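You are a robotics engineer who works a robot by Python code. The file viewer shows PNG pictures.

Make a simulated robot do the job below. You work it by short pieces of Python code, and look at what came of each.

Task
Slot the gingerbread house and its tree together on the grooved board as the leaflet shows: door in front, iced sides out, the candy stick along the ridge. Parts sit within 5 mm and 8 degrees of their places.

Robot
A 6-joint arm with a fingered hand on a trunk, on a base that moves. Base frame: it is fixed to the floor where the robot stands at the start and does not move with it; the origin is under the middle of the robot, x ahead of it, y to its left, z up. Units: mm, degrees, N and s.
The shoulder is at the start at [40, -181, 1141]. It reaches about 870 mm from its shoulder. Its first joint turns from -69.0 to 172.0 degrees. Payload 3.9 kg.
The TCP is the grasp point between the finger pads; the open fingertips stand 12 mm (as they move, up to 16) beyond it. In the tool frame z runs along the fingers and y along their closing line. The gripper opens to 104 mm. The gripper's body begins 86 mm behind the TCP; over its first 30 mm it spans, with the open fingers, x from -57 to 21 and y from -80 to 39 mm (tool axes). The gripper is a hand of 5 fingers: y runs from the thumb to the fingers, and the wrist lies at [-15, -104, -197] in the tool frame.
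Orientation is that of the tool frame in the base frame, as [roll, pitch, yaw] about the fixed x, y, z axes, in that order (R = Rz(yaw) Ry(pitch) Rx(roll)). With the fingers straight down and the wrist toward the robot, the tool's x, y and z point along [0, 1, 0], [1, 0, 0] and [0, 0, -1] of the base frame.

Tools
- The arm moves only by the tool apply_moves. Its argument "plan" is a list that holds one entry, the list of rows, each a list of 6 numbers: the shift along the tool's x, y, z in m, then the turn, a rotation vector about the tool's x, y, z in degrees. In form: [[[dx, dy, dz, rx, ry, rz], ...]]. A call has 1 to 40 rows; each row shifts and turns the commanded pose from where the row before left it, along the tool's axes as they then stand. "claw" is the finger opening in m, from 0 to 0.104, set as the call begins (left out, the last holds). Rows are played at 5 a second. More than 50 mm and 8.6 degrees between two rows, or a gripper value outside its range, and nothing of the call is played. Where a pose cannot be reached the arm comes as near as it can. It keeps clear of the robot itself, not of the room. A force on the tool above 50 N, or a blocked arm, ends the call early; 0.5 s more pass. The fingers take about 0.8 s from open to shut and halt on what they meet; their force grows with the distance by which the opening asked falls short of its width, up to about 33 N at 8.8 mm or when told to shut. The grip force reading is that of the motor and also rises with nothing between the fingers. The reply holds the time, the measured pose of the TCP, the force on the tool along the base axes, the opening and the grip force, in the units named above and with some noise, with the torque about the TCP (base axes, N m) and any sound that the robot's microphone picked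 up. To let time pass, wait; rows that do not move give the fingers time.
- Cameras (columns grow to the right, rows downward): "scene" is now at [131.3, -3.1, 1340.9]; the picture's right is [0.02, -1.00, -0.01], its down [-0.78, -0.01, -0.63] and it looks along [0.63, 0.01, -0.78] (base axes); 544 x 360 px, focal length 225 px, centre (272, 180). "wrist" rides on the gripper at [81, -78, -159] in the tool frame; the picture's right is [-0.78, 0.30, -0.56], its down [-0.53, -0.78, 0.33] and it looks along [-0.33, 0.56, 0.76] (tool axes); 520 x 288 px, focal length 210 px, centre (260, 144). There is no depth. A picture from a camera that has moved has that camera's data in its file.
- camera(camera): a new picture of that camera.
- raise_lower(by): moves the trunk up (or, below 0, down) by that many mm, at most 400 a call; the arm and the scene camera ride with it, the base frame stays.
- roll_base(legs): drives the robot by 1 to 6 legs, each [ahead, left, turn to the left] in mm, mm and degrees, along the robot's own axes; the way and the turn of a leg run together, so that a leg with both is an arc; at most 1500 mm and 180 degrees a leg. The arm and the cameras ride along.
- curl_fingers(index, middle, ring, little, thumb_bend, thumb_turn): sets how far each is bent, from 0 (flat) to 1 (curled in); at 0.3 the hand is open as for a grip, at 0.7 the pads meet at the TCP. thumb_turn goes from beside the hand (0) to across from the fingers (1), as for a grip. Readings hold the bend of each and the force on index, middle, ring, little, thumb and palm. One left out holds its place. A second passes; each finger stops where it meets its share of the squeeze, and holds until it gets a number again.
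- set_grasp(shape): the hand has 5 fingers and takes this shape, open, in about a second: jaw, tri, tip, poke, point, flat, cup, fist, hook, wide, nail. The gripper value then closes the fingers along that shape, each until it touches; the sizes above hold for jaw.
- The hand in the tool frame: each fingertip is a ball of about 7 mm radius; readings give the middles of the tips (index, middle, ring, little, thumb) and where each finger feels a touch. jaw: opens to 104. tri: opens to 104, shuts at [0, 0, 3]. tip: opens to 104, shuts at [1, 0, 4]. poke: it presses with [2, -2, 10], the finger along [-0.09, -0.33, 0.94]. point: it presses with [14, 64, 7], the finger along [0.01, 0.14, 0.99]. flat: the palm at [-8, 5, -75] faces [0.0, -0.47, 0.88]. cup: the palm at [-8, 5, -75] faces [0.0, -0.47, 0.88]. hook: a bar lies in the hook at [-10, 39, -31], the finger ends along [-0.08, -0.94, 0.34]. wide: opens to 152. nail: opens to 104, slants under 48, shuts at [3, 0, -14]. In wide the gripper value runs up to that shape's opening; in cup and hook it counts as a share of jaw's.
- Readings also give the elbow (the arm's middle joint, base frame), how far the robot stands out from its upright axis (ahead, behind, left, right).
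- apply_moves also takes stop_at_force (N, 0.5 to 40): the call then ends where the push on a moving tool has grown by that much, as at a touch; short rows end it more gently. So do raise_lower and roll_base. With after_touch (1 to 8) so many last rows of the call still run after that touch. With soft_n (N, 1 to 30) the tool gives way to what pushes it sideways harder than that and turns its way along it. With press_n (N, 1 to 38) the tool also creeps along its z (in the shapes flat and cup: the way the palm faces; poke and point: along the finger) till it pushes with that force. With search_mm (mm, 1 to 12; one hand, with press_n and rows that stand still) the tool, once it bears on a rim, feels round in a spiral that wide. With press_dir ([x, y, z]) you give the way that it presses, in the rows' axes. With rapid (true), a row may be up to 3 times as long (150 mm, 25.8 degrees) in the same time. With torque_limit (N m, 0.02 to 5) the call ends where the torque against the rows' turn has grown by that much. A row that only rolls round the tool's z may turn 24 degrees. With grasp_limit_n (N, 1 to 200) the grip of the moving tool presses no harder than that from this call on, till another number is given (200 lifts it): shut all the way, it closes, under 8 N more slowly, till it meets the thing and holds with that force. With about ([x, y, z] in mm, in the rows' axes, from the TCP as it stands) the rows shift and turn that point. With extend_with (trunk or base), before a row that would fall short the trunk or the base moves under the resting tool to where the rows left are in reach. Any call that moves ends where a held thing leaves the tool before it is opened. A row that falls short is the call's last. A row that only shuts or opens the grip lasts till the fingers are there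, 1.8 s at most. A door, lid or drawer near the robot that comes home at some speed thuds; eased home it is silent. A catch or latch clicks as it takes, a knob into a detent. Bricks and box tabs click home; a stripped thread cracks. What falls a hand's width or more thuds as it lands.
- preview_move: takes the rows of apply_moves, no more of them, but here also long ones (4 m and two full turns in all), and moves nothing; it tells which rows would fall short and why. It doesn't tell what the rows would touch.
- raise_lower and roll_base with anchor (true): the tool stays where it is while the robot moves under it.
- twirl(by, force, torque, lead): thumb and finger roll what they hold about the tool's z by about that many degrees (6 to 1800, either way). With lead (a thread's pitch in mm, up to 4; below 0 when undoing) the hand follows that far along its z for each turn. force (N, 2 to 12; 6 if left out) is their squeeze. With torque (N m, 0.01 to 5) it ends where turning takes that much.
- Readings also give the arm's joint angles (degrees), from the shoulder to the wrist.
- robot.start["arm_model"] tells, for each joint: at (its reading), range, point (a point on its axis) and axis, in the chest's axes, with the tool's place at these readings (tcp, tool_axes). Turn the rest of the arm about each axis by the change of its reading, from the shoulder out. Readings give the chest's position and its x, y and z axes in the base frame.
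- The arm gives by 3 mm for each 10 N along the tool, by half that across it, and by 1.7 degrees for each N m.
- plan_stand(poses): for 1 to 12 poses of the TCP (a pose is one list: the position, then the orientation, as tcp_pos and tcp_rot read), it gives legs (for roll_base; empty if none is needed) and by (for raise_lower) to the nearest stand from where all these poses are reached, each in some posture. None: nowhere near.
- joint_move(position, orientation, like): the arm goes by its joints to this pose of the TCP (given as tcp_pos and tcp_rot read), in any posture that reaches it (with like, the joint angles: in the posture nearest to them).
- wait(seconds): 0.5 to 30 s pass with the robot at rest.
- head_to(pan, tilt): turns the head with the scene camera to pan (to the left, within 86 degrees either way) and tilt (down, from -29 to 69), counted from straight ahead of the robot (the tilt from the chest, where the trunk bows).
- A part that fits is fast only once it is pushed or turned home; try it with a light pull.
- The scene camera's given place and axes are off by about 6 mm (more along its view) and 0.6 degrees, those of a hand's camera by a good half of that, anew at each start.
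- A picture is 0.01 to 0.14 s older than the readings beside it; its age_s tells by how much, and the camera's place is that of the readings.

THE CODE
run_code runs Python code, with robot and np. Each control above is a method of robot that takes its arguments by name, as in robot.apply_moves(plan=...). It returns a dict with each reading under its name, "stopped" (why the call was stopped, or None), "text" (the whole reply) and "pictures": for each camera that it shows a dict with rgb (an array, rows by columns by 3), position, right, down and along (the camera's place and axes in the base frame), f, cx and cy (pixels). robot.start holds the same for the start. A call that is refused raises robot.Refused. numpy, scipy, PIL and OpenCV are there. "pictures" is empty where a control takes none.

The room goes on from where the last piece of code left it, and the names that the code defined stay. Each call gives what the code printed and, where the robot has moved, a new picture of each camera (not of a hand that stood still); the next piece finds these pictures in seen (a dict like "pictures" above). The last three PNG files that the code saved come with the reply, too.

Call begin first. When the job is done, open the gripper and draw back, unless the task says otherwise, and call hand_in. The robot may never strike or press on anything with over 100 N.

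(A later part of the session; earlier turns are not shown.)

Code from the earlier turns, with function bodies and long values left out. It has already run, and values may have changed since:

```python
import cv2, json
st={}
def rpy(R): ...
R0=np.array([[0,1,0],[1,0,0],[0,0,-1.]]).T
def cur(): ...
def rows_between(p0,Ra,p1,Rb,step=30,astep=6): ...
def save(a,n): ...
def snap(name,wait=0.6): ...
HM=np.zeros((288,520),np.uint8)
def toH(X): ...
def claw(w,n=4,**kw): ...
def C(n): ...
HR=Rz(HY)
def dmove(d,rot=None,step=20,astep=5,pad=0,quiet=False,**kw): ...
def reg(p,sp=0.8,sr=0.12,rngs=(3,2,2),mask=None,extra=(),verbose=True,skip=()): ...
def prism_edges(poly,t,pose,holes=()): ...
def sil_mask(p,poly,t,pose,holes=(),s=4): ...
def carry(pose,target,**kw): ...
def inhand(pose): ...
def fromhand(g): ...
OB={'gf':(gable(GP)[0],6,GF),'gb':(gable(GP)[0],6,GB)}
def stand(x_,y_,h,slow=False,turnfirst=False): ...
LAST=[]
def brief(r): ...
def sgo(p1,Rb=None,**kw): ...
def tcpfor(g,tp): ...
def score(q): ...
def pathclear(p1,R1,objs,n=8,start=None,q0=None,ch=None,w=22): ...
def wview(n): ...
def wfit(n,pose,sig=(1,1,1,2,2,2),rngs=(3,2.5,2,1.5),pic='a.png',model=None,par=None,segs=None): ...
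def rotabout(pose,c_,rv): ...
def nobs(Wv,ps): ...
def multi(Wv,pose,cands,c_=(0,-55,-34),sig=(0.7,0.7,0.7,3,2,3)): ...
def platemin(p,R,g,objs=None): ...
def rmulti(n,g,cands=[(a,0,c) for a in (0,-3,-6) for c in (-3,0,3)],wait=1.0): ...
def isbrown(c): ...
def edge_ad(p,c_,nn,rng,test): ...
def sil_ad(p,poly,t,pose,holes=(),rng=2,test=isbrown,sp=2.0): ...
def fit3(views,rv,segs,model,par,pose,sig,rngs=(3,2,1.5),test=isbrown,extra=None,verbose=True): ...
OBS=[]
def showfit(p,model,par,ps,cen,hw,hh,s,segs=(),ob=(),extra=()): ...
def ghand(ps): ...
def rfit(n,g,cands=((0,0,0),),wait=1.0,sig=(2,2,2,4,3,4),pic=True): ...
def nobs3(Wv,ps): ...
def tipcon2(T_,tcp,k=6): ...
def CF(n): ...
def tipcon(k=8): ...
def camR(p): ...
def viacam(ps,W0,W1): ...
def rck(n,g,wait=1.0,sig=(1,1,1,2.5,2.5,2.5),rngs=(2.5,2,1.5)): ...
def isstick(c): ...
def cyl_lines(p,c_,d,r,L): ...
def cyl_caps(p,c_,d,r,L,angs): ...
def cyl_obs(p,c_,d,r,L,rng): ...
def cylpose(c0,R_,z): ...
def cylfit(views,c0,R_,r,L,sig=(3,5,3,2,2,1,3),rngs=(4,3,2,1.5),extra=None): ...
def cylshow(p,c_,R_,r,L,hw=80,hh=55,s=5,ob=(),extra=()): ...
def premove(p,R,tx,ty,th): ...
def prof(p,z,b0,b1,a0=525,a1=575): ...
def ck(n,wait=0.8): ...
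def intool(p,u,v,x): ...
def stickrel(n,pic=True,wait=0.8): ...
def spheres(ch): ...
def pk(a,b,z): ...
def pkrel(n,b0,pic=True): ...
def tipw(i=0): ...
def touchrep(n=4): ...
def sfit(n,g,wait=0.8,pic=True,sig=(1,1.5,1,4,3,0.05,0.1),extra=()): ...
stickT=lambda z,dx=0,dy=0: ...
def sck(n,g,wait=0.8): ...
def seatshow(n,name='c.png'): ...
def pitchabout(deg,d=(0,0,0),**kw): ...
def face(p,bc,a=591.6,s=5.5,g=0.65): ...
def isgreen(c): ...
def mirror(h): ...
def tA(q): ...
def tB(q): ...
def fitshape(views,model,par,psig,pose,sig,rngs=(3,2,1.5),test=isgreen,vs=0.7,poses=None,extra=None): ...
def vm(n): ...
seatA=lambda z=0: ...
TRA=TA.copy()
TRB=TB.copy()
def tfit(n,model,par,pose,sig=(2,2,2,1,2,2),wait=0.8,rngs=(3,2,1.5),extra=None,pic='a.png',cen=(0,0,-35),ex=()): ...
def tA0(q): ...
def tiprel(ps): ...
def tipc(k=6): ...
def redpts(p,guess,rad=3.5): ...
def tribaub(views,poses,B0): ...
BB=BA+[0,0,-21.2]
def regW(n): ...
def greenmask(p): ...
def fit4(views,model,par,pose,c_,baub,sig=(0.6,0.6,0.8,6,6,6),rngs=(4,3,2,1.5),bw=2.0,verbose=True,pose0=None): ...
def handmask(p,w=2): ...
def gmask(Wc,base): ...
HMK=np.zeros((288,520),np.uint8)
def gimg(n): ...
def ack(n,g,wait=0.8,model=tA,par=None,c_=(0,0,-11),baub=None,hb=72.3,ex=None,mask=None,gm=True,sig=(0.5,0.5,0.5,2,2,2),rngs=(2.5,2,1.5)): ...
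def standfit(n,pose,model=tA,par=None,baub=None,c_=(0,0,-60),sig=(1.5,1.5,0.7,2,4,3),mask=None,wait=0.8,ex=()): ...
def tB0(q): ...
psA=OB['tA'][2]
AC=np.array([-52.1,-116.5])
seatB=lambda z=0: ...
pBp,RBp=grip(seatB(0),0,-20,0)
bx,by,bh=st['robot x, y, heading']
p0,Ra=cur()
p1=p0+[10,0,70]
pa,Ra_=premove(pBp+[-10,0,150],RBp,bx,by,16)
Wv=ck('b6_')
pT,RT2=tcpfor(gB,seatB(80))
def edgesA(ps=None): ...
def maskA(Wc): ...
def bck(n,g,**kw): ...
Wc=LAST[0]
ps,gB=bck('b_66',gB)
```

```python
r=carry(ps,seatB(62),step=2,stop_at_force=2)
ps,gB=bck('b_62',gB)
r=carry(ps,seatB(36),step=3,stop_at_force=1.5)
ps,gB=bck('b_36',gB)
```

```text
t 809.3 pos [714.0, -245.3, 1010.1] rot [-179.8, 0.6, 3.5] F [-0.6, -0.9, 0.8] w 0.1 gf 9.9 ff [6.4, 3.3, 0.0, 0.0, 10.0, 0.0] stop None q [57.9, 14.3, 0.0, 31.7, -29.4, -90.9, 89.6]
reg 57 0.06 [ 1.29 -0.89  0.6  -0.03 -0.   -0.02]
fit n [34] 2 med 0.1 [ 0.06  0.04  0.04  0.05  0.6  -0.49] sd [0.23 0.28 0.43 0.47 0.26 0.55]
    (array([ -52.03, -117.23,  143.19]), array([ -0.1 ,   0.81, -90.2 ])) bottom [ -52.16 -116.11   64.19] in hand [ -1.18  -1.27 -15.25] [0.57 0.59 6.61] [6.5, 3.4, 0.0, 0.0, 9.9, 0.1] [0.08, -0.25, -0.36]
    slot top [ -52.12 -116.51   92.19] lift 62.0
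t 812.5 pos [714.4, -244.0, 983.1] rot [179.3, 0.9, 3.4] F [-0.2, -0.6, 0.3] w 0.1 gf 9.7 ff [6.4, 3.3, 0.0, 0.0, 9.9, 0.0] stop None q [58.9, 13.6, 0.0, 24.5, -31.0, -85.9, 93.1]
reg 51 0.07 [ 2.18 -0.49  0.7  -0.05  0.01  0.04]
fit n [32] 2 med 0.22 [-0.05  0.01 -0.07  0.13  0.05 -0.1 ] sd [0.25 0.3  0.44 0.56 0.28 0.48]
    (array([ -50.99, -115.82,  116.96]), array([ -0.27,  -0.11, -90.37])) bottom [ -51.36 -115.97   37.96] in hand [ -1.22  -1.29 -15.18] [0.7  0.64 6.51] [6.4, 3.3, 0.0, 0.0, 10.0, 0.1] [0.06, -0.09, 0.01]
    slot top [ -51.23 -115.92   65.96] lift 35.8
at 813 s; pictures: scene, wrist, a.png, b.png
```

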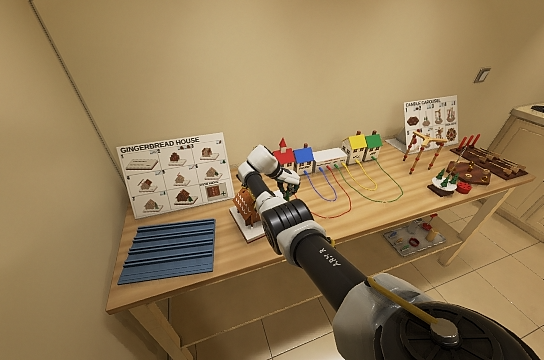

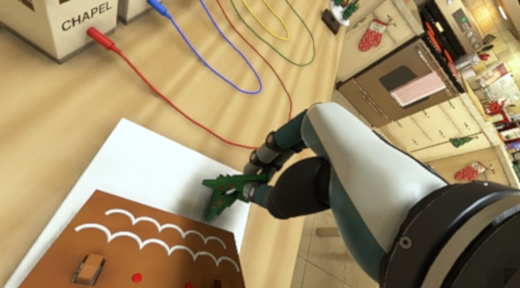

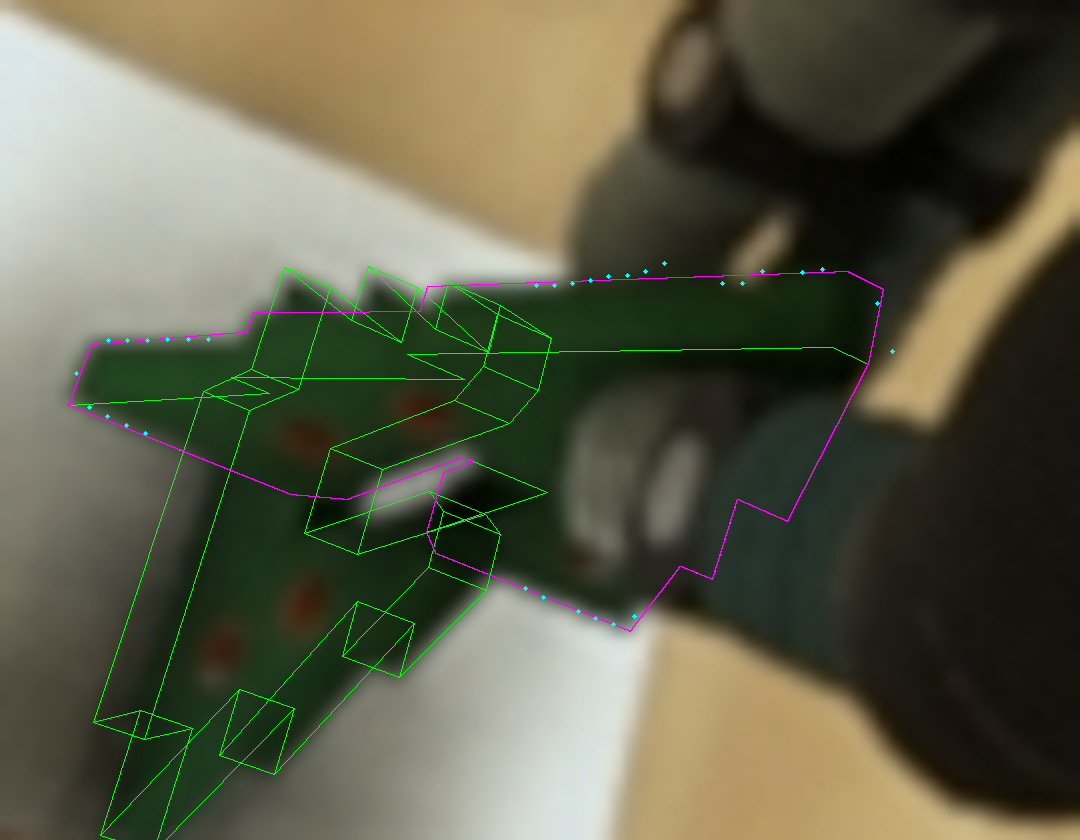

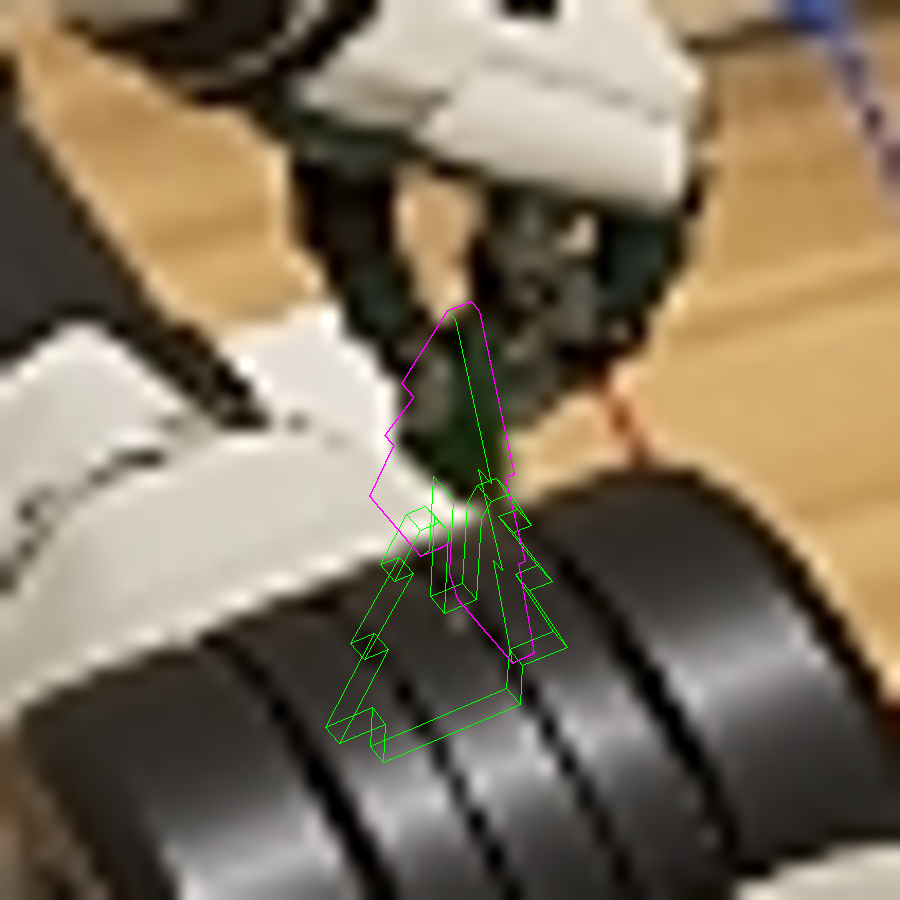

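```python
d=HR@np.array([-0.8,-0.5,-2.5])
r=dmove(d,step=2,stop_at_force=1.5)
ps,gB=bck('b_33',gB)
off=np.array(AC)-toH(ps[0]+ps[1]@[0,0,-62])[:2];print(off)
if np.abs(off).max()<1.0:
    r=dmove(HR@np.array([off[0]*.5,off[1]*.5,-11]),step=1.5,stop_at_force=1.5)
    ps,gB=bck('b_22',gB)
```

```text
t 814.1 pos [715.0, -243.9, 980.5] rot [179.4, 0.9, 3.3] F [-0.5, 0.2, -0.5] w 0.1 gf 9.7 ff [6.4, 3.3, 0.0, 0.1, 10.0, 0.0] stop None q [58.6, 13.7, 0.0, 24.5, -30.9, -85.7, 93.3]
reg 51 0.1 [ 1.65 -0.31 -0.08 -0.32  0.   -0.01]
fit n [30] 2 med 0.22 [ 0.06 -0.05  0.01 -0.62  0.12 -0.72] sd [0.27 0.27 0.42 0.4  0.29 0.43]
    (array([ -51.71, -116.12,  113.9 ]), array([ -0.92,  -0.22, -91.06])) bottom [ -52.99 -116.4    34.91] in hand [ -1.04  -1.21 -15.18] [0.07 0.76 5.79] [6.2, 3.5, 0.0, 0.1, 10.2, 0.0] [0.41, 0.09, -0.11]
    slot top [ -52.54 -116.3    62.9 ] lift 32.7
[ 0.61 -0.16]
t 817.0 pos [714.2, -246.5, 969.2] rot [179.3, 0.9, 3.3] F [-0.8, 0.5, 0.0] w 0.2 gf 9.5 ff [6.3, 3.5, 0.1, 0.1, 10.1, 0.0] stop None q [60.0, 13.5, 0.0, 19.7, -31.4, -82.7, 95.1]
reg 49 0.07 [ 2.58 -0.47  0.85 -0.03 -0.   -0.02]
fit n [26] 2 med 0.11 [-0.31 -0.02 -0.13 -0.11 -0.42 -0.32] sd [0.29 0.28 0.43 0.42 0.33 0.45]
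    (array([ -50.84, -116.9 ,  103.22]), array([ -0.97,  -0.36, -91.33])) bottom [ -52.2  -117.37   24.23] in hand [ -1.07  -1.66 -15.05] [-0.04  0.34  5.47] [6.4, 3.4, 0.0, 0.0, 10.2, 0.0] [-0.11, 0.46, -0.2]
    slot top [ -51.72 -117.2    52.23] lift 22.0
at 818 s; pictures: scene, wrist, a.png, b.png
```

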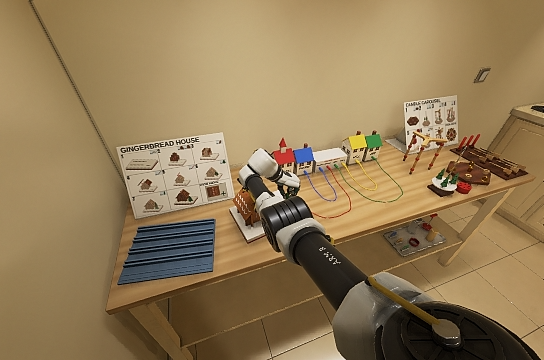

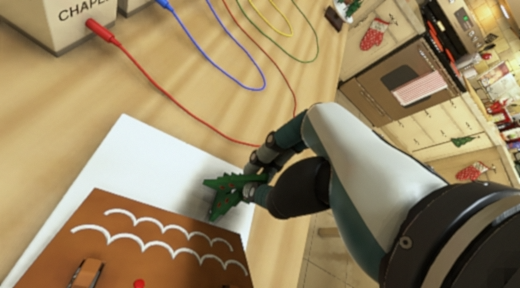

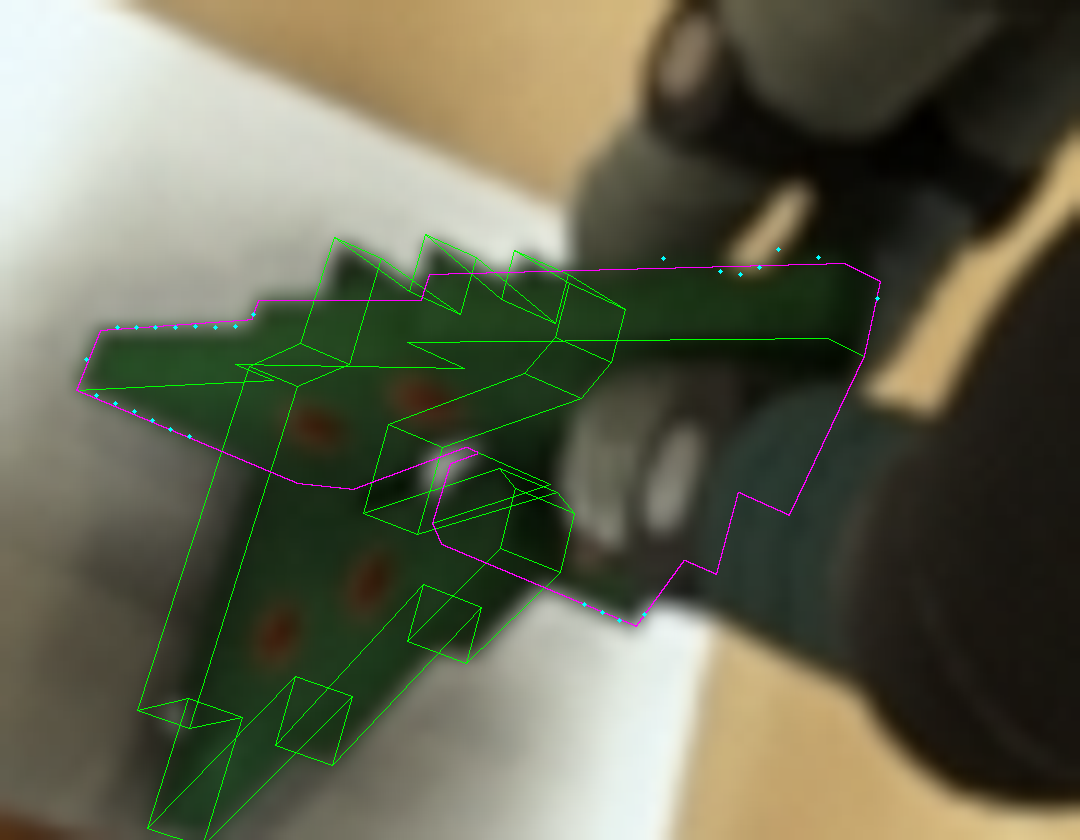

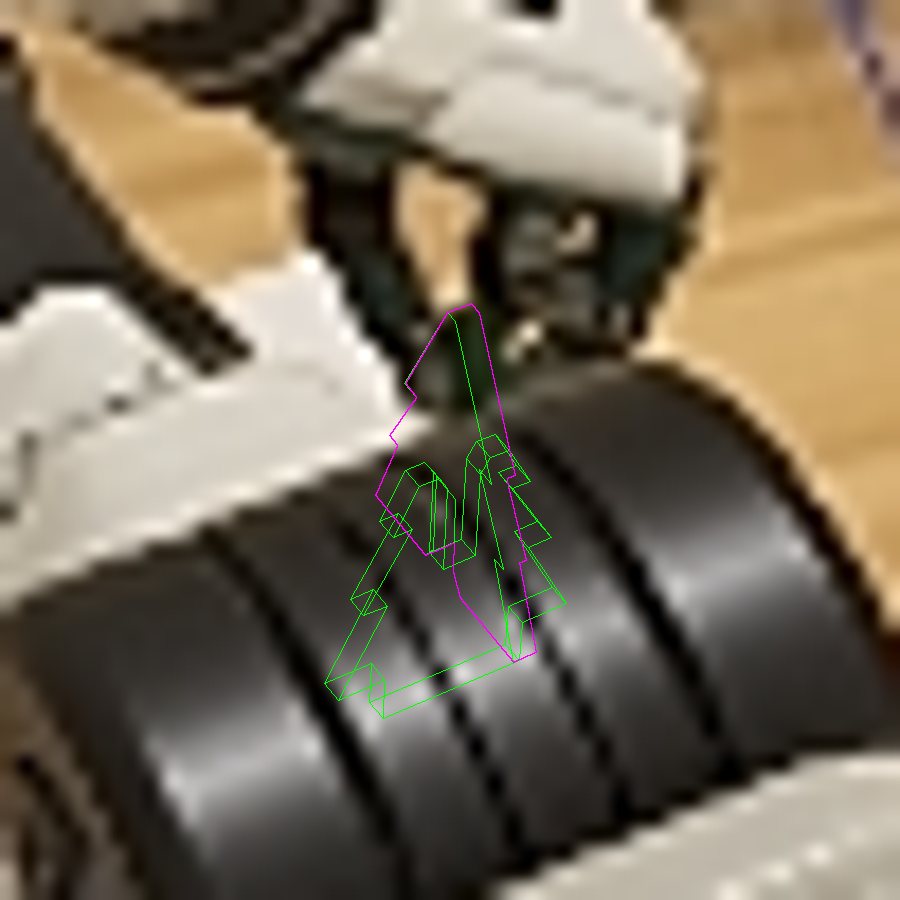

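```python
p0,Ra=cur()
for dz in (10,16,22):
    rows=rows_between(p0,Ra,p0+np.array([0,0,-dz]),Ra,2,2)
    r=robot.preview_move(plan=[rows]);print(dz,r['text'][:400])
print(st['text'][:2500])
```

```text
10 every row is in reach
fingertips at the last pose, as now bent (base frame): [[723.0, -251.0, 956.0], [705.0, -254.0, 956.0], [689.0, -242.0, 1026.0], [677.0, -241.0, 1030.0], [713.0, -235.0, 957.0]]
16 every row is in reach
fingertips at the last pose, as now bent (base frame): [[723.0, -251.0, 950.0], [705.0, -254.0, 950.0], [689.0, -242.0, 1020.0], [677.0, -241.0, 1024.0], [713.0, -235.0, 951.0]]
22 every row is in reach
fingertips at the last pose, as now bent (base frame): [[723.0, -251.0, 944.0], [705.0, -254.0, 944.0], [689.0, -242.0, 1014.0], [677.0, -241.0, 1018.0], [713.0, -235.0, 945.0]]
clock: 817.8
tcp_pos: [714.2, -246.6, 969.3]
tcp_rot: [179.3, 0.9, 3.3]
contact_force: [-0.2, 0.3, -0.3]
mean force: [-0.11, 0.46, -0.2]
moment: [0.02, 0.04, 0.01]
gripper_width: 0.2
grip_force: 9.8
shape: tri
bend: [0.7, 0.69, 1.0, 1.0, 0.69, 1.0]
finger forces: [6.4, 3.4, 0.0, 0.0, 10.2, 0.0]
fingertips: [[8.8, 6.2, 4.6], [-8.7, 8.0, 4.7], [-25.4, -3.7, -65.2], [-37.0, -5.9, -70.2], [1.0, -11.4, 3.7]]
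touch: [[7.7, 1.1, 4.2], [-9.0, 3.0, 3.9], -, -, [1.1, -4.7, 2.3]]
joint angles: [60.0, 13.5, 0.0, 19.7, -31.4, -82.8, 95.1]
elbow: [391.8, -101.0, 1207.9]
trunk travel left (down, up): [-448.0, 9.0]
robot x, y, heading: [26.1, 68.0, 16.0]
stands out: [632.0, 307.0, 284.0, 534.0]
chest position: [4.0, 55.6, 1345.3]
chest axes: [[0.9626, 0.2711, -0.0024], [-0.2711, 0.9626, 0.0029], [0.0031, -0.0022, 1.0]]
head pan, tilt: [-35.0, 38.0]
at 818 s; pictures: scene, wrist
```

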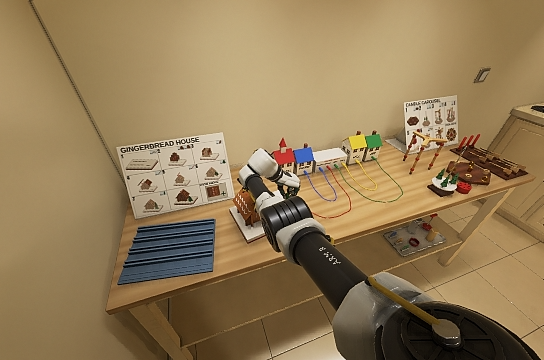

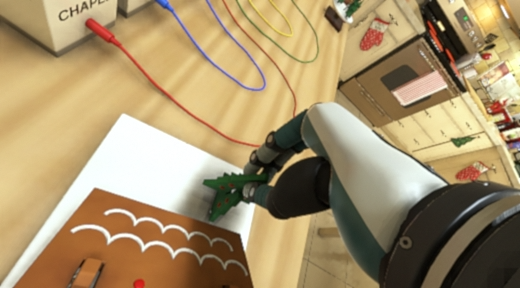

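```python
r=dmove(HR@np.array([-0.5,0.4,-8]),step=1.5,stop_at_force=1.5)
ps,gB=bck('b_14',gB)
```

```text
t 820.0 pos [712.9, -245.2, 963.0] rot [179.3, 0.8, 3.3] F [-0.3, -0.7, -0.4] w 0.2 gf 10.0 ff [6.3, 3.6, 0.0, 0.1, 10.1, 0.0] stop None q [59.8, 13.4, 0.0, 18.8, -31.5, -81.8, 95.9]
reg 28 0.09 [-0.42 -1.15 -0.04 -0.02  0.06  0.03]
fit n [19] 2 med 0.12 [-0.05  0.02 -0.03  0.07 -0.12 -0.23] sd [0.29 0.28 0.43 0.43 0.36 0.53]
    (array([ -55.77, -115.17,   96.13]), array([ -0.94,  -0.51, -91.63])) bottom [ -57.08 -115.83   17.15] in hand [ -1.08  -1.75 -15.02] [0.03 0.22 5.24] [6.3, 3.4, 0.0, 0.0, 10.0, 0.1] [0.04, 0.02, -0.27]
    slot top [ -56.62 -115.6    45.14] lift 14.9
at 821 s; pictures: scene, wrist, a.png, b.png
```

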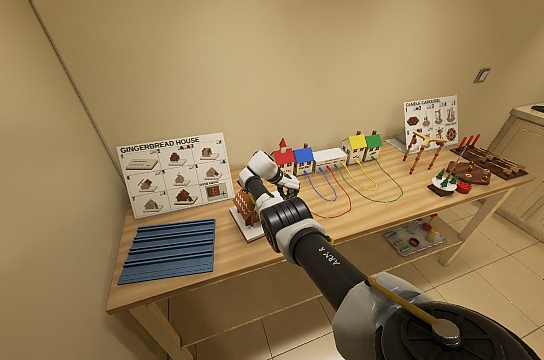

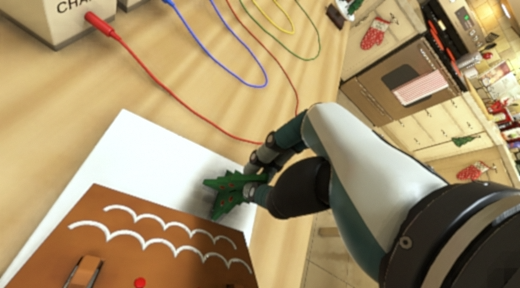

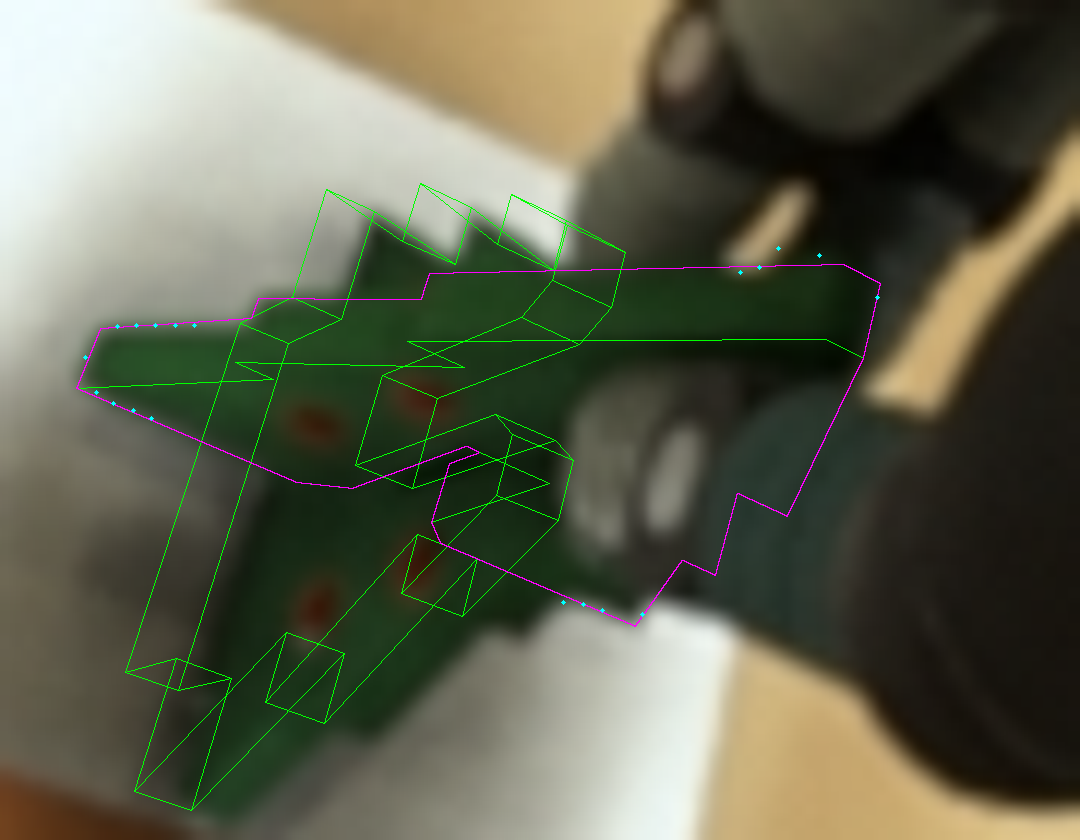

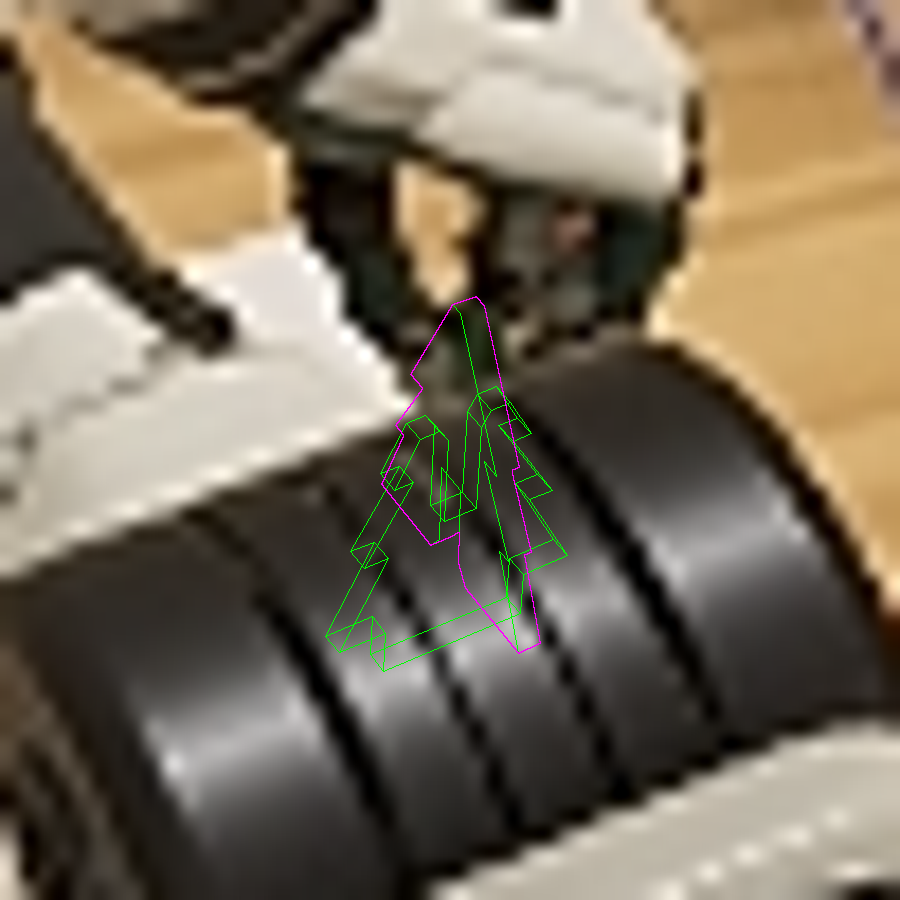

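```python
def regW(n,rngs=(6,4,3,2,2)):
    Wm=dict(C(n));Wm['position']=(np.array(Wm['position'])+CF(n)['position'])/2
    return reg(Wm,mask=HM|greenmask(Wm),rngs=rngs,sp=1.2)
for n in ['b_22','b_14']:
    Wc=regW(n);print(C(n)['position'],CF(n)['position'],Wc['position'])
ps,gB=bck('b_14b',gB)
```

```text
reg 49 0.07 [ 2.57 -0.54  0.89 -0.02 -0.   -0.02]
[ 791.81 -156.44 1128.72] [ 792.01 -158.18 1128.38] [ 794.48 -157.85 1129.44]
reg 46 0.06 [ 2.93 -0.35  0.33 -0.02  0.01  0.02]
[ 789.42 -155.14 1122.72] [ 790.51 -156.68 1121.88] [ 792.89 -156.26 1122.62]
reg 46 0.06 [ 3.1  -0.44  0.36 -0.02  0.01  0.02]
fit n [26] 2 med 0.13 [ 0.1   0.03  0.03  0.82 -0.13  1.74] sd [0.26 0.28 0.43 0.41 0.29 0.49]
    (array([ -52.53, -115.03,   96.44]), array([ -0.08,  -0.62, -89.9 ])) bottom [ -52.64 -115.89   17.45] in hand [ -1.34  -1.67 -15.05] [0.86 0.08 6.98] [5.8, 3.4, 0.0, 0.1, 9.3, 0.1] [-0.19, -0.22, 0.09]
    slot top [ -52.6  -115.59   45.45] lift 15.2
at 822 s; pictures: scene, wrist, a.png, b.png
```

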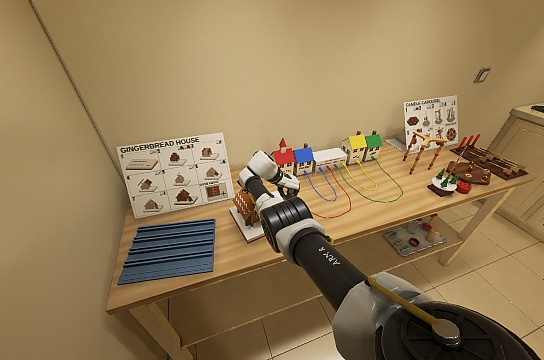

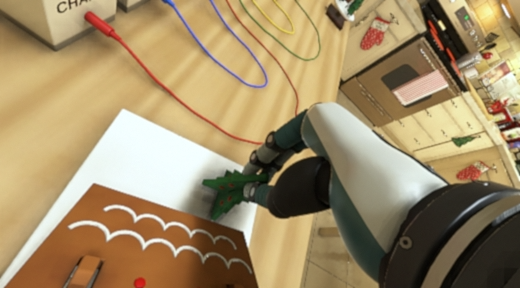

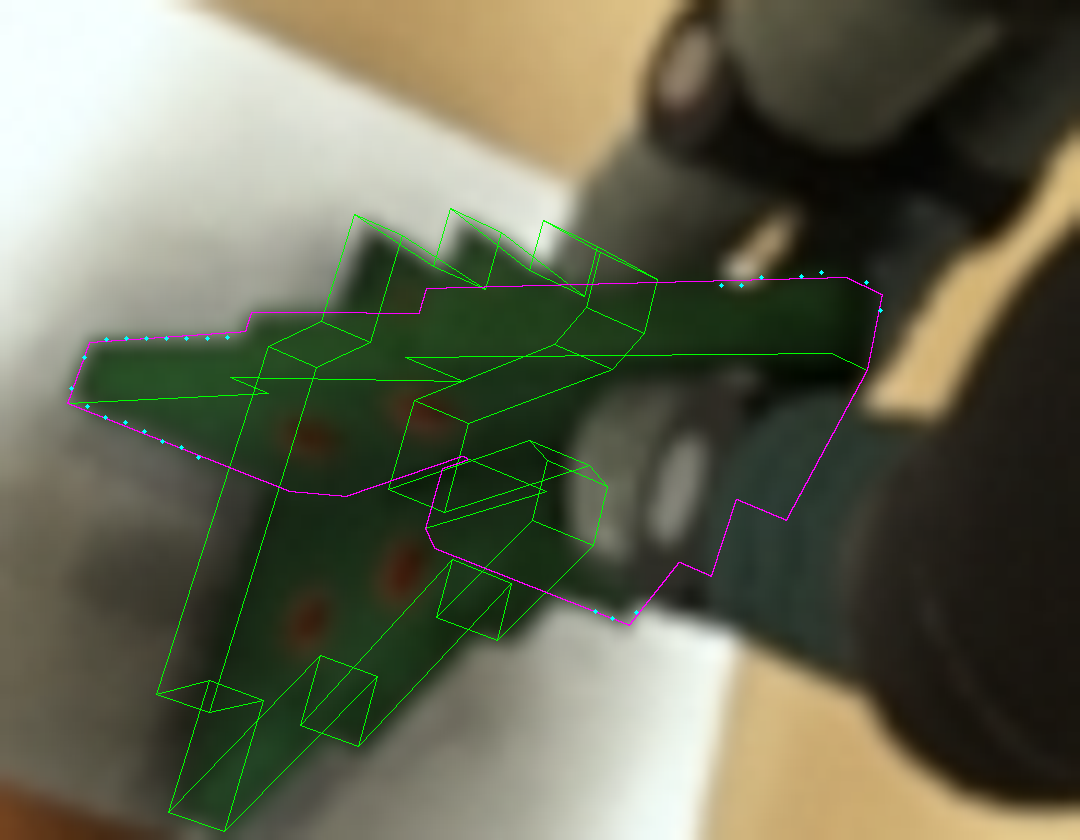

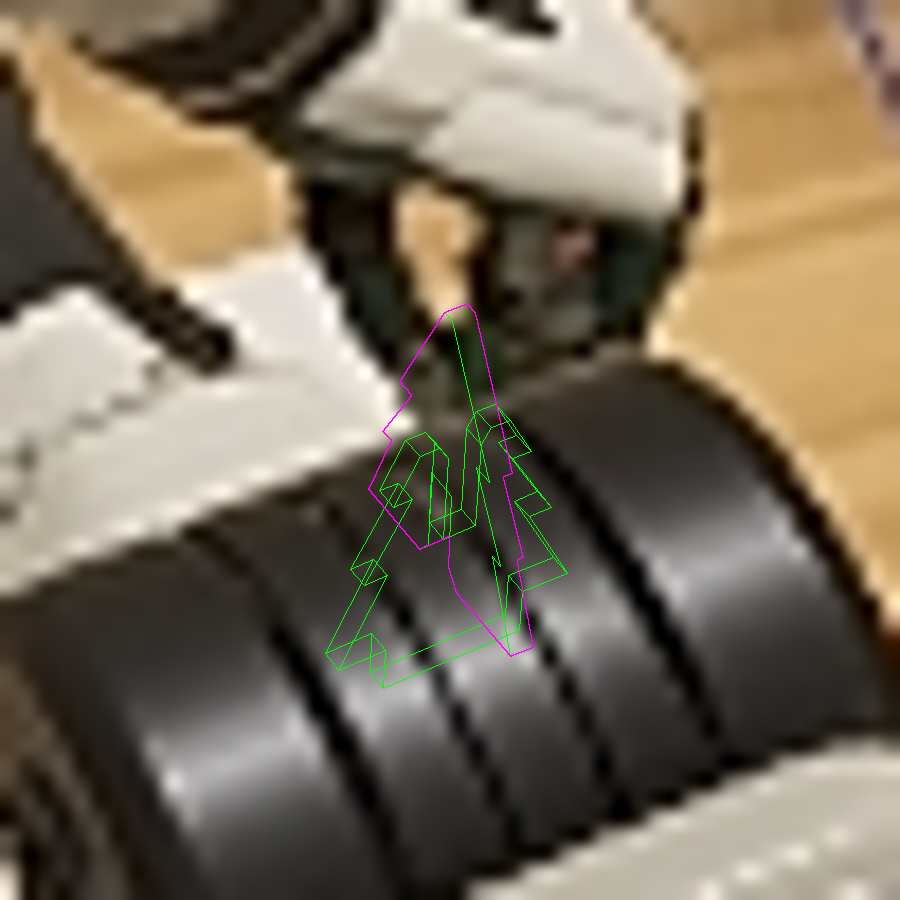

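```python
r=dmove(HR@np.array([0.2,-0.6,-7.5]),step=1.2,stop_at_force=1.5)
ps,gB=bck('b_8',gB)
```

```text
t 823.5 pos [713.6, -246.5, 956.7] rot [179.3, 0.9, 3.2] F [0.1, -0.2, -0.2] w 0.0 gf 10.0 ff [6.4, 3.3, 0.0, 0.0, 9.8, 0.0] stop stopped in row 7: the force on the tool  q [61.0, 13.4, 0.0, 15.4, -32.0, -79.9, 97.0]
reg 45 0.07 [ 2.47  0.01  0.16  0.01  0.   -0.03]
fit n [21] 2 med 0.1 [ 0.01  0.19 -0.11  0.11  0.56 -0.65] sd [0.28 0.28 0.43 0.41 0.38 0.6 ]
    (array([ -52.02, -115.97,   90.01]), array([ -0.06,  -0.06, -90.48])) bottom [ -52.11 -116.05   11.01] in hand [ -1.16  -1.48 -14.94] [0.96 0.65 6.34] [6.3, 3.2, 0.0, 0.1, 10.0, 0.0] [-0.21, 0.48, 0.06]
    slot top [ -52.08 -116.02   39.01] lift 8.8
at 824 s; pictures: scene, wrist, a.png, b.png
```

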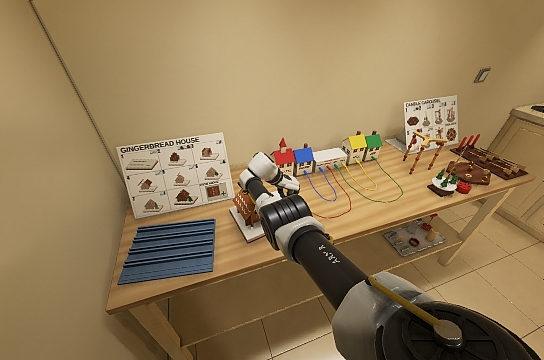

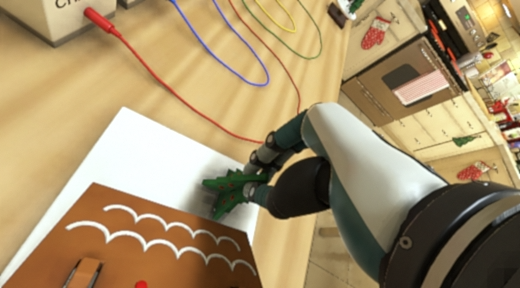

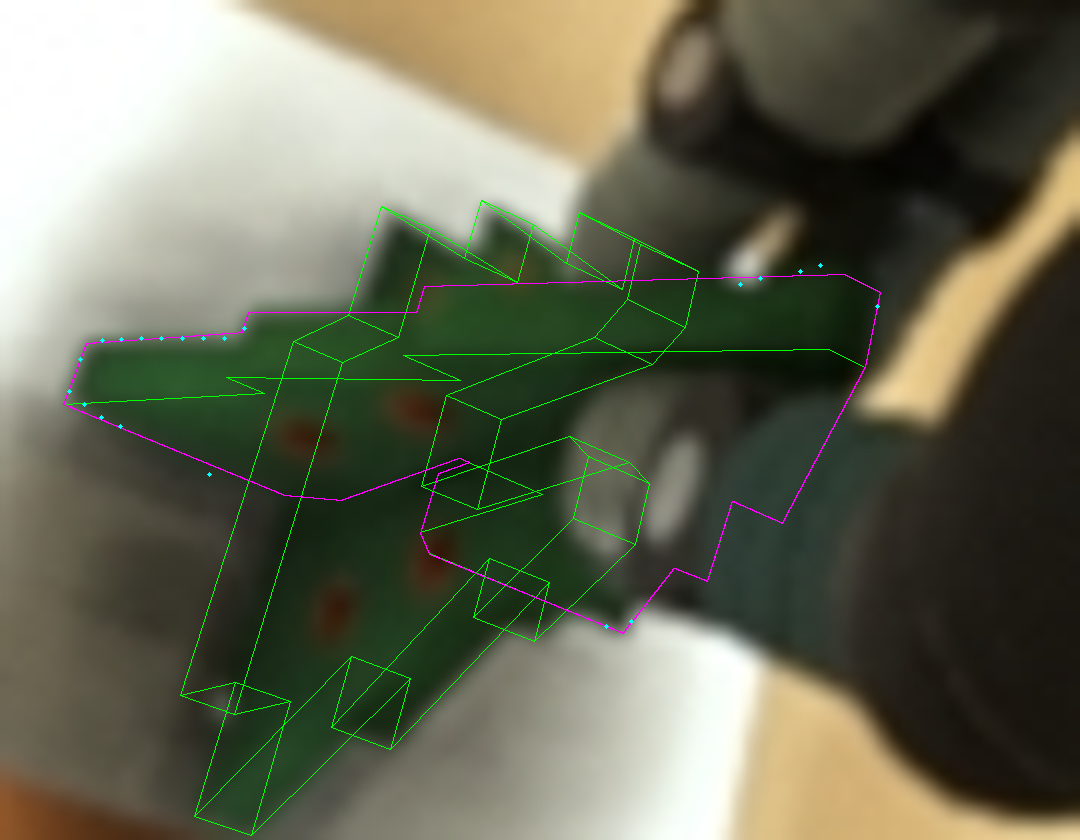

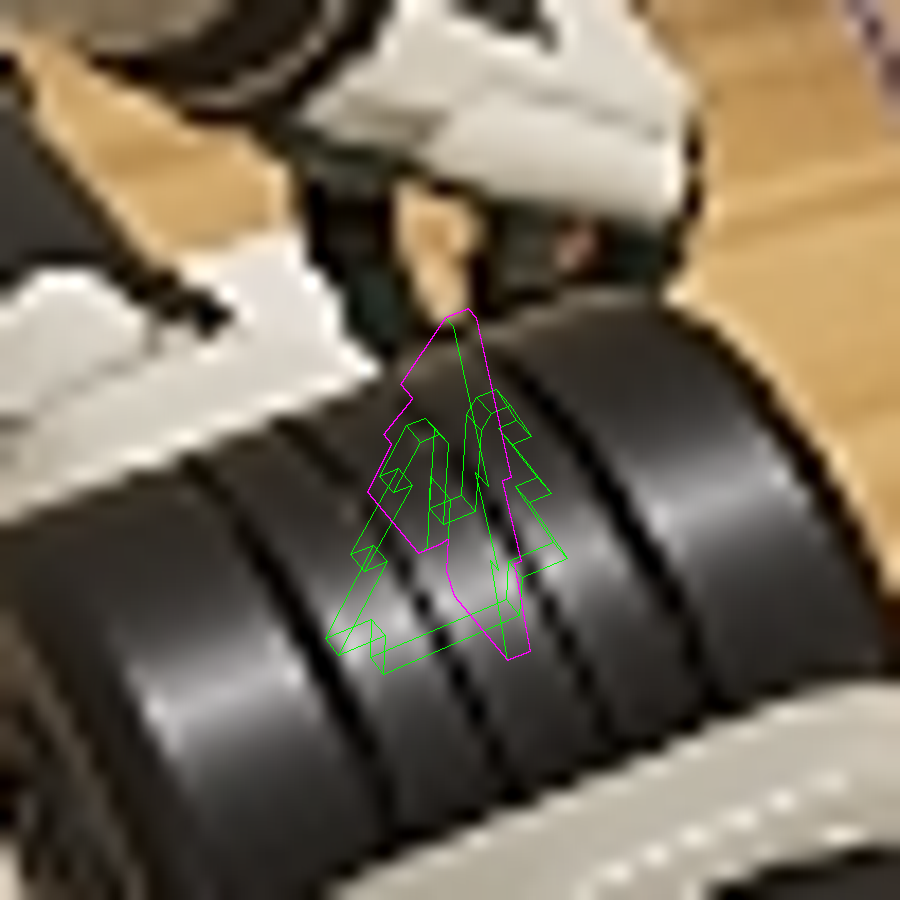

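```python
r=dmove([0,0,-2.5],step=0.6,stop_at_force=2)
ps,gB=bck('b_6',gB);print(st['touch'])
```

```text
t 826.2 pos [713.0, -245.3, 955.1] rot [179.3, 0.9, 3.3] F [0.0, -0.2, 1.3] w 0.0 gf 9.9 ff [6.0, 3.3, 0.1, 0.0, 10.7, 0.0] stop stopped in row 5: the force on the tool  q [60.8, 13.3, 0.0, 15.2, -32.0, -79.7, 97.1]
reg 45 0.05 [ 2.22 -0.51  0.43 -0.01 -0.   -0.04]
fit n [23] 2 med 0.11 [ 0.03  0.04 -0.04  0.3  -0.59 -0.71] sd [0.27 0.3  0.44 0.45 0.5  1.08]
    (array([ -52.34, -115.74,   88.65]), array([  0.33,  -0.63, -91.2 ])) bottom [ -51.91 -116.62    9.65] in hand [ -1.24  -1.65 -14.9 ] [1.26 0.08 5.62] [6.1, 3.3, 0.0, 0.1, 10.5, 0.0] [-0.09, 0.58, 1.02]
    slot top [ -52.06 -116.31   37.65] lift 7.4
[[7.8, 1.5, 3.7], [-9.4, 3.0, 5.4], None, None, [0.9, -6.7, 4.5]]
at 827 s; pictures: scene, wrist, a.png, b.png
```

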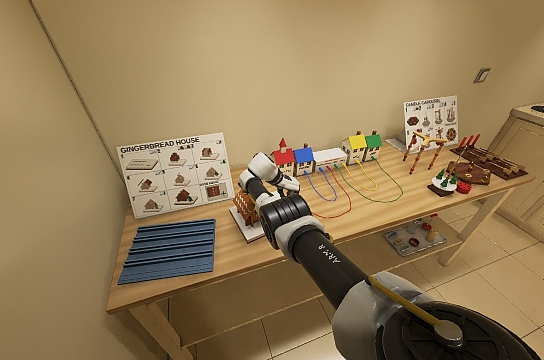

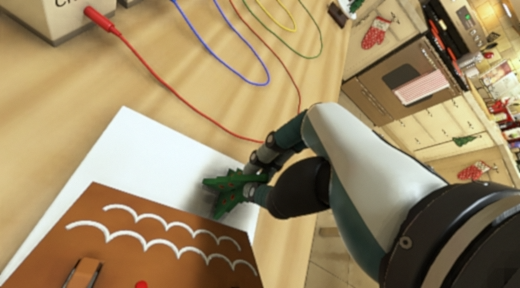

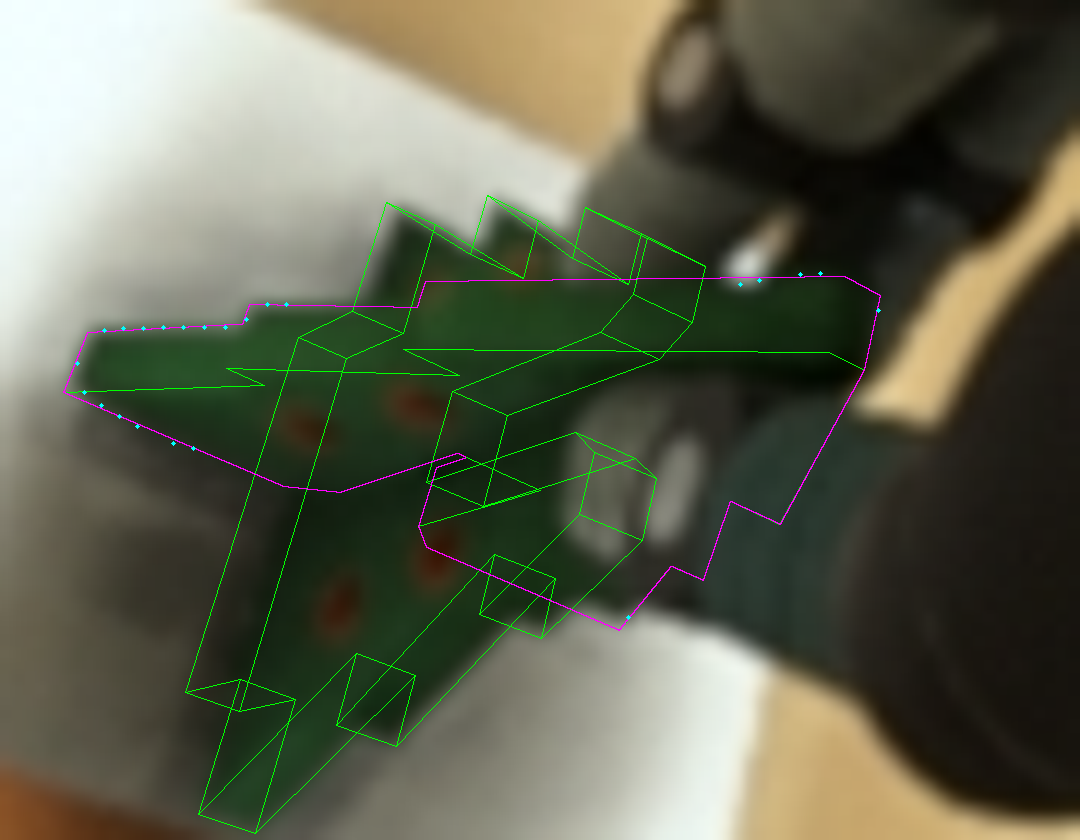

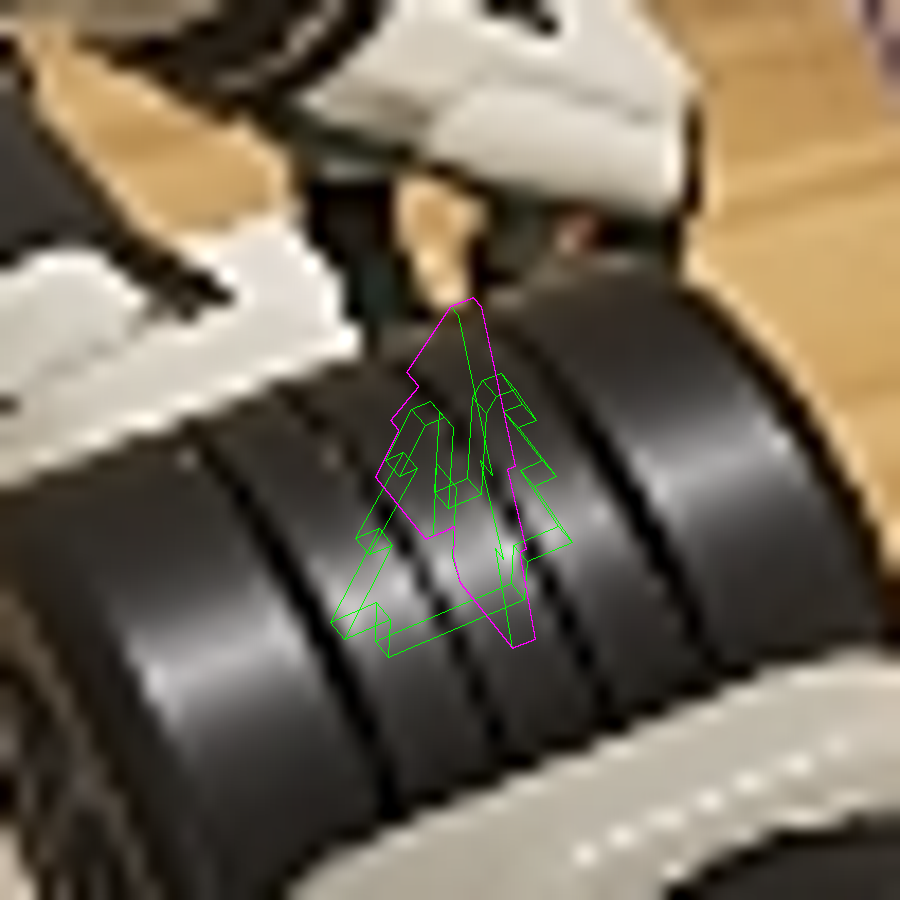

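```python
r=dmove([0,0,1.6],step=1,pad=2);print(st['touch'])
brief(claw(0,5,grasp_limit_n=3))
brief(claw(0,5,grasp_limit_n=1.5))
brief(claw(9,5));print(st['fingertips'],st['touch'],st.get('sound'))
brief(claw(15,4));print(st['fingertips'],st['touch'])
snap('b_rel',0.8);Wc=regW('b_rel')
save(showfit(Wc,tB,TRB,seatB(0),(0,0,-45),45,35,12,(),(),edgesA()),'a.png')
```

```text
t 827.9 pos [713.6, -245.3, 957.6] rot [179.1, 0.8, 3.3] F [-0.5, 0.7, -0.1] w 0.1 gf 9.6 ff [6.1, 3.3, 0.0, 0.0, 9.5, 0.0] stop None q [61.1, 13.3, 0.0, 15.0, -32.1, -79.8, 97.1]
[[7.3, 1.0, 3.5], [-8.9, 2.6, 4.3], None, None, [0.9, -5.0, 3.8]]
t 829.1 pos [713.5, -245.4, 957.2] rot [179.1, 0.8, 3.3] F [-1.4, -0.1, 0.8] w 0.7 gf 4.1 ff [2.3, 1.7, 0.0, 0.0, 4.0, 0.1] stop None q [61.0, 13.3, 0.0, 15.1, -32.1, -79.7, 97.1]
t 830.2 pos [713.4, -245.1, 957.1] rot [179.1, 0.8, 3.3] F [-0.1, 0.0, -1.4] w 2.2 gf 1.2 ff [1.5, 1.0, 0.0, 0.0, 2.5, 0.1] stop None q [61.0, 13.3, 0.0, 15.1, -32.0, -79.7, 97.1]
t 832.0 pos [713.4, -245.2, 957.2] rot [179.1, 0.8, 3.3] F [0.7, -0.1, -0.5] w 9.1 gf 0.2 ff [0.0, 0.0, 0.0, 0.0, 0.0, 0.0] stop None q [61.0, 13.3, 0.0, 15.0, -32.1, -79.7, 97.1]
[[8.7, 11.3, 4.3], [-9.1, 11.8, 3.8], [-25.3, -7.0, -55.6], [-36.4, -8.0, -62.3], [-0.2, -13.0, 2.6]] [[8.6, 0.8, 4.0], [-9.0, 3.4, 4.4], None, None, [-0.3, -5.3, 2.4]] None
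t 833.2 pos [713.4, -245.2, 957.2] rot [179.1, 0.8, 3.3] F [0.9, -0.5, 0.7] w 14.0 gf 0.1 ff [0.0, 0.1, 0.1, 0.0, 0.0, 0.0] stop None q [61.0, 13.3, 0.0, 15.0, -32.1, -79.7, 97.1]
[[9.4, 14.9, 3.1], [-8.8, 14.2, 4.1], [-25.3, -7.0, -55.6], [-36.4, -8.0, -62.3], [0.6, -16.3, 3.5]] [[8.6, 0.8, 4.0], [-9.0, 3.4, 4.4], None, None, [-0.3, -5.3, 2.4]]
reg 45 0.06 [ 2.58 -0.66  0.44 -0.01  0.   -0.03]
at 834 s; pictures: scene, wrist, a.png
```

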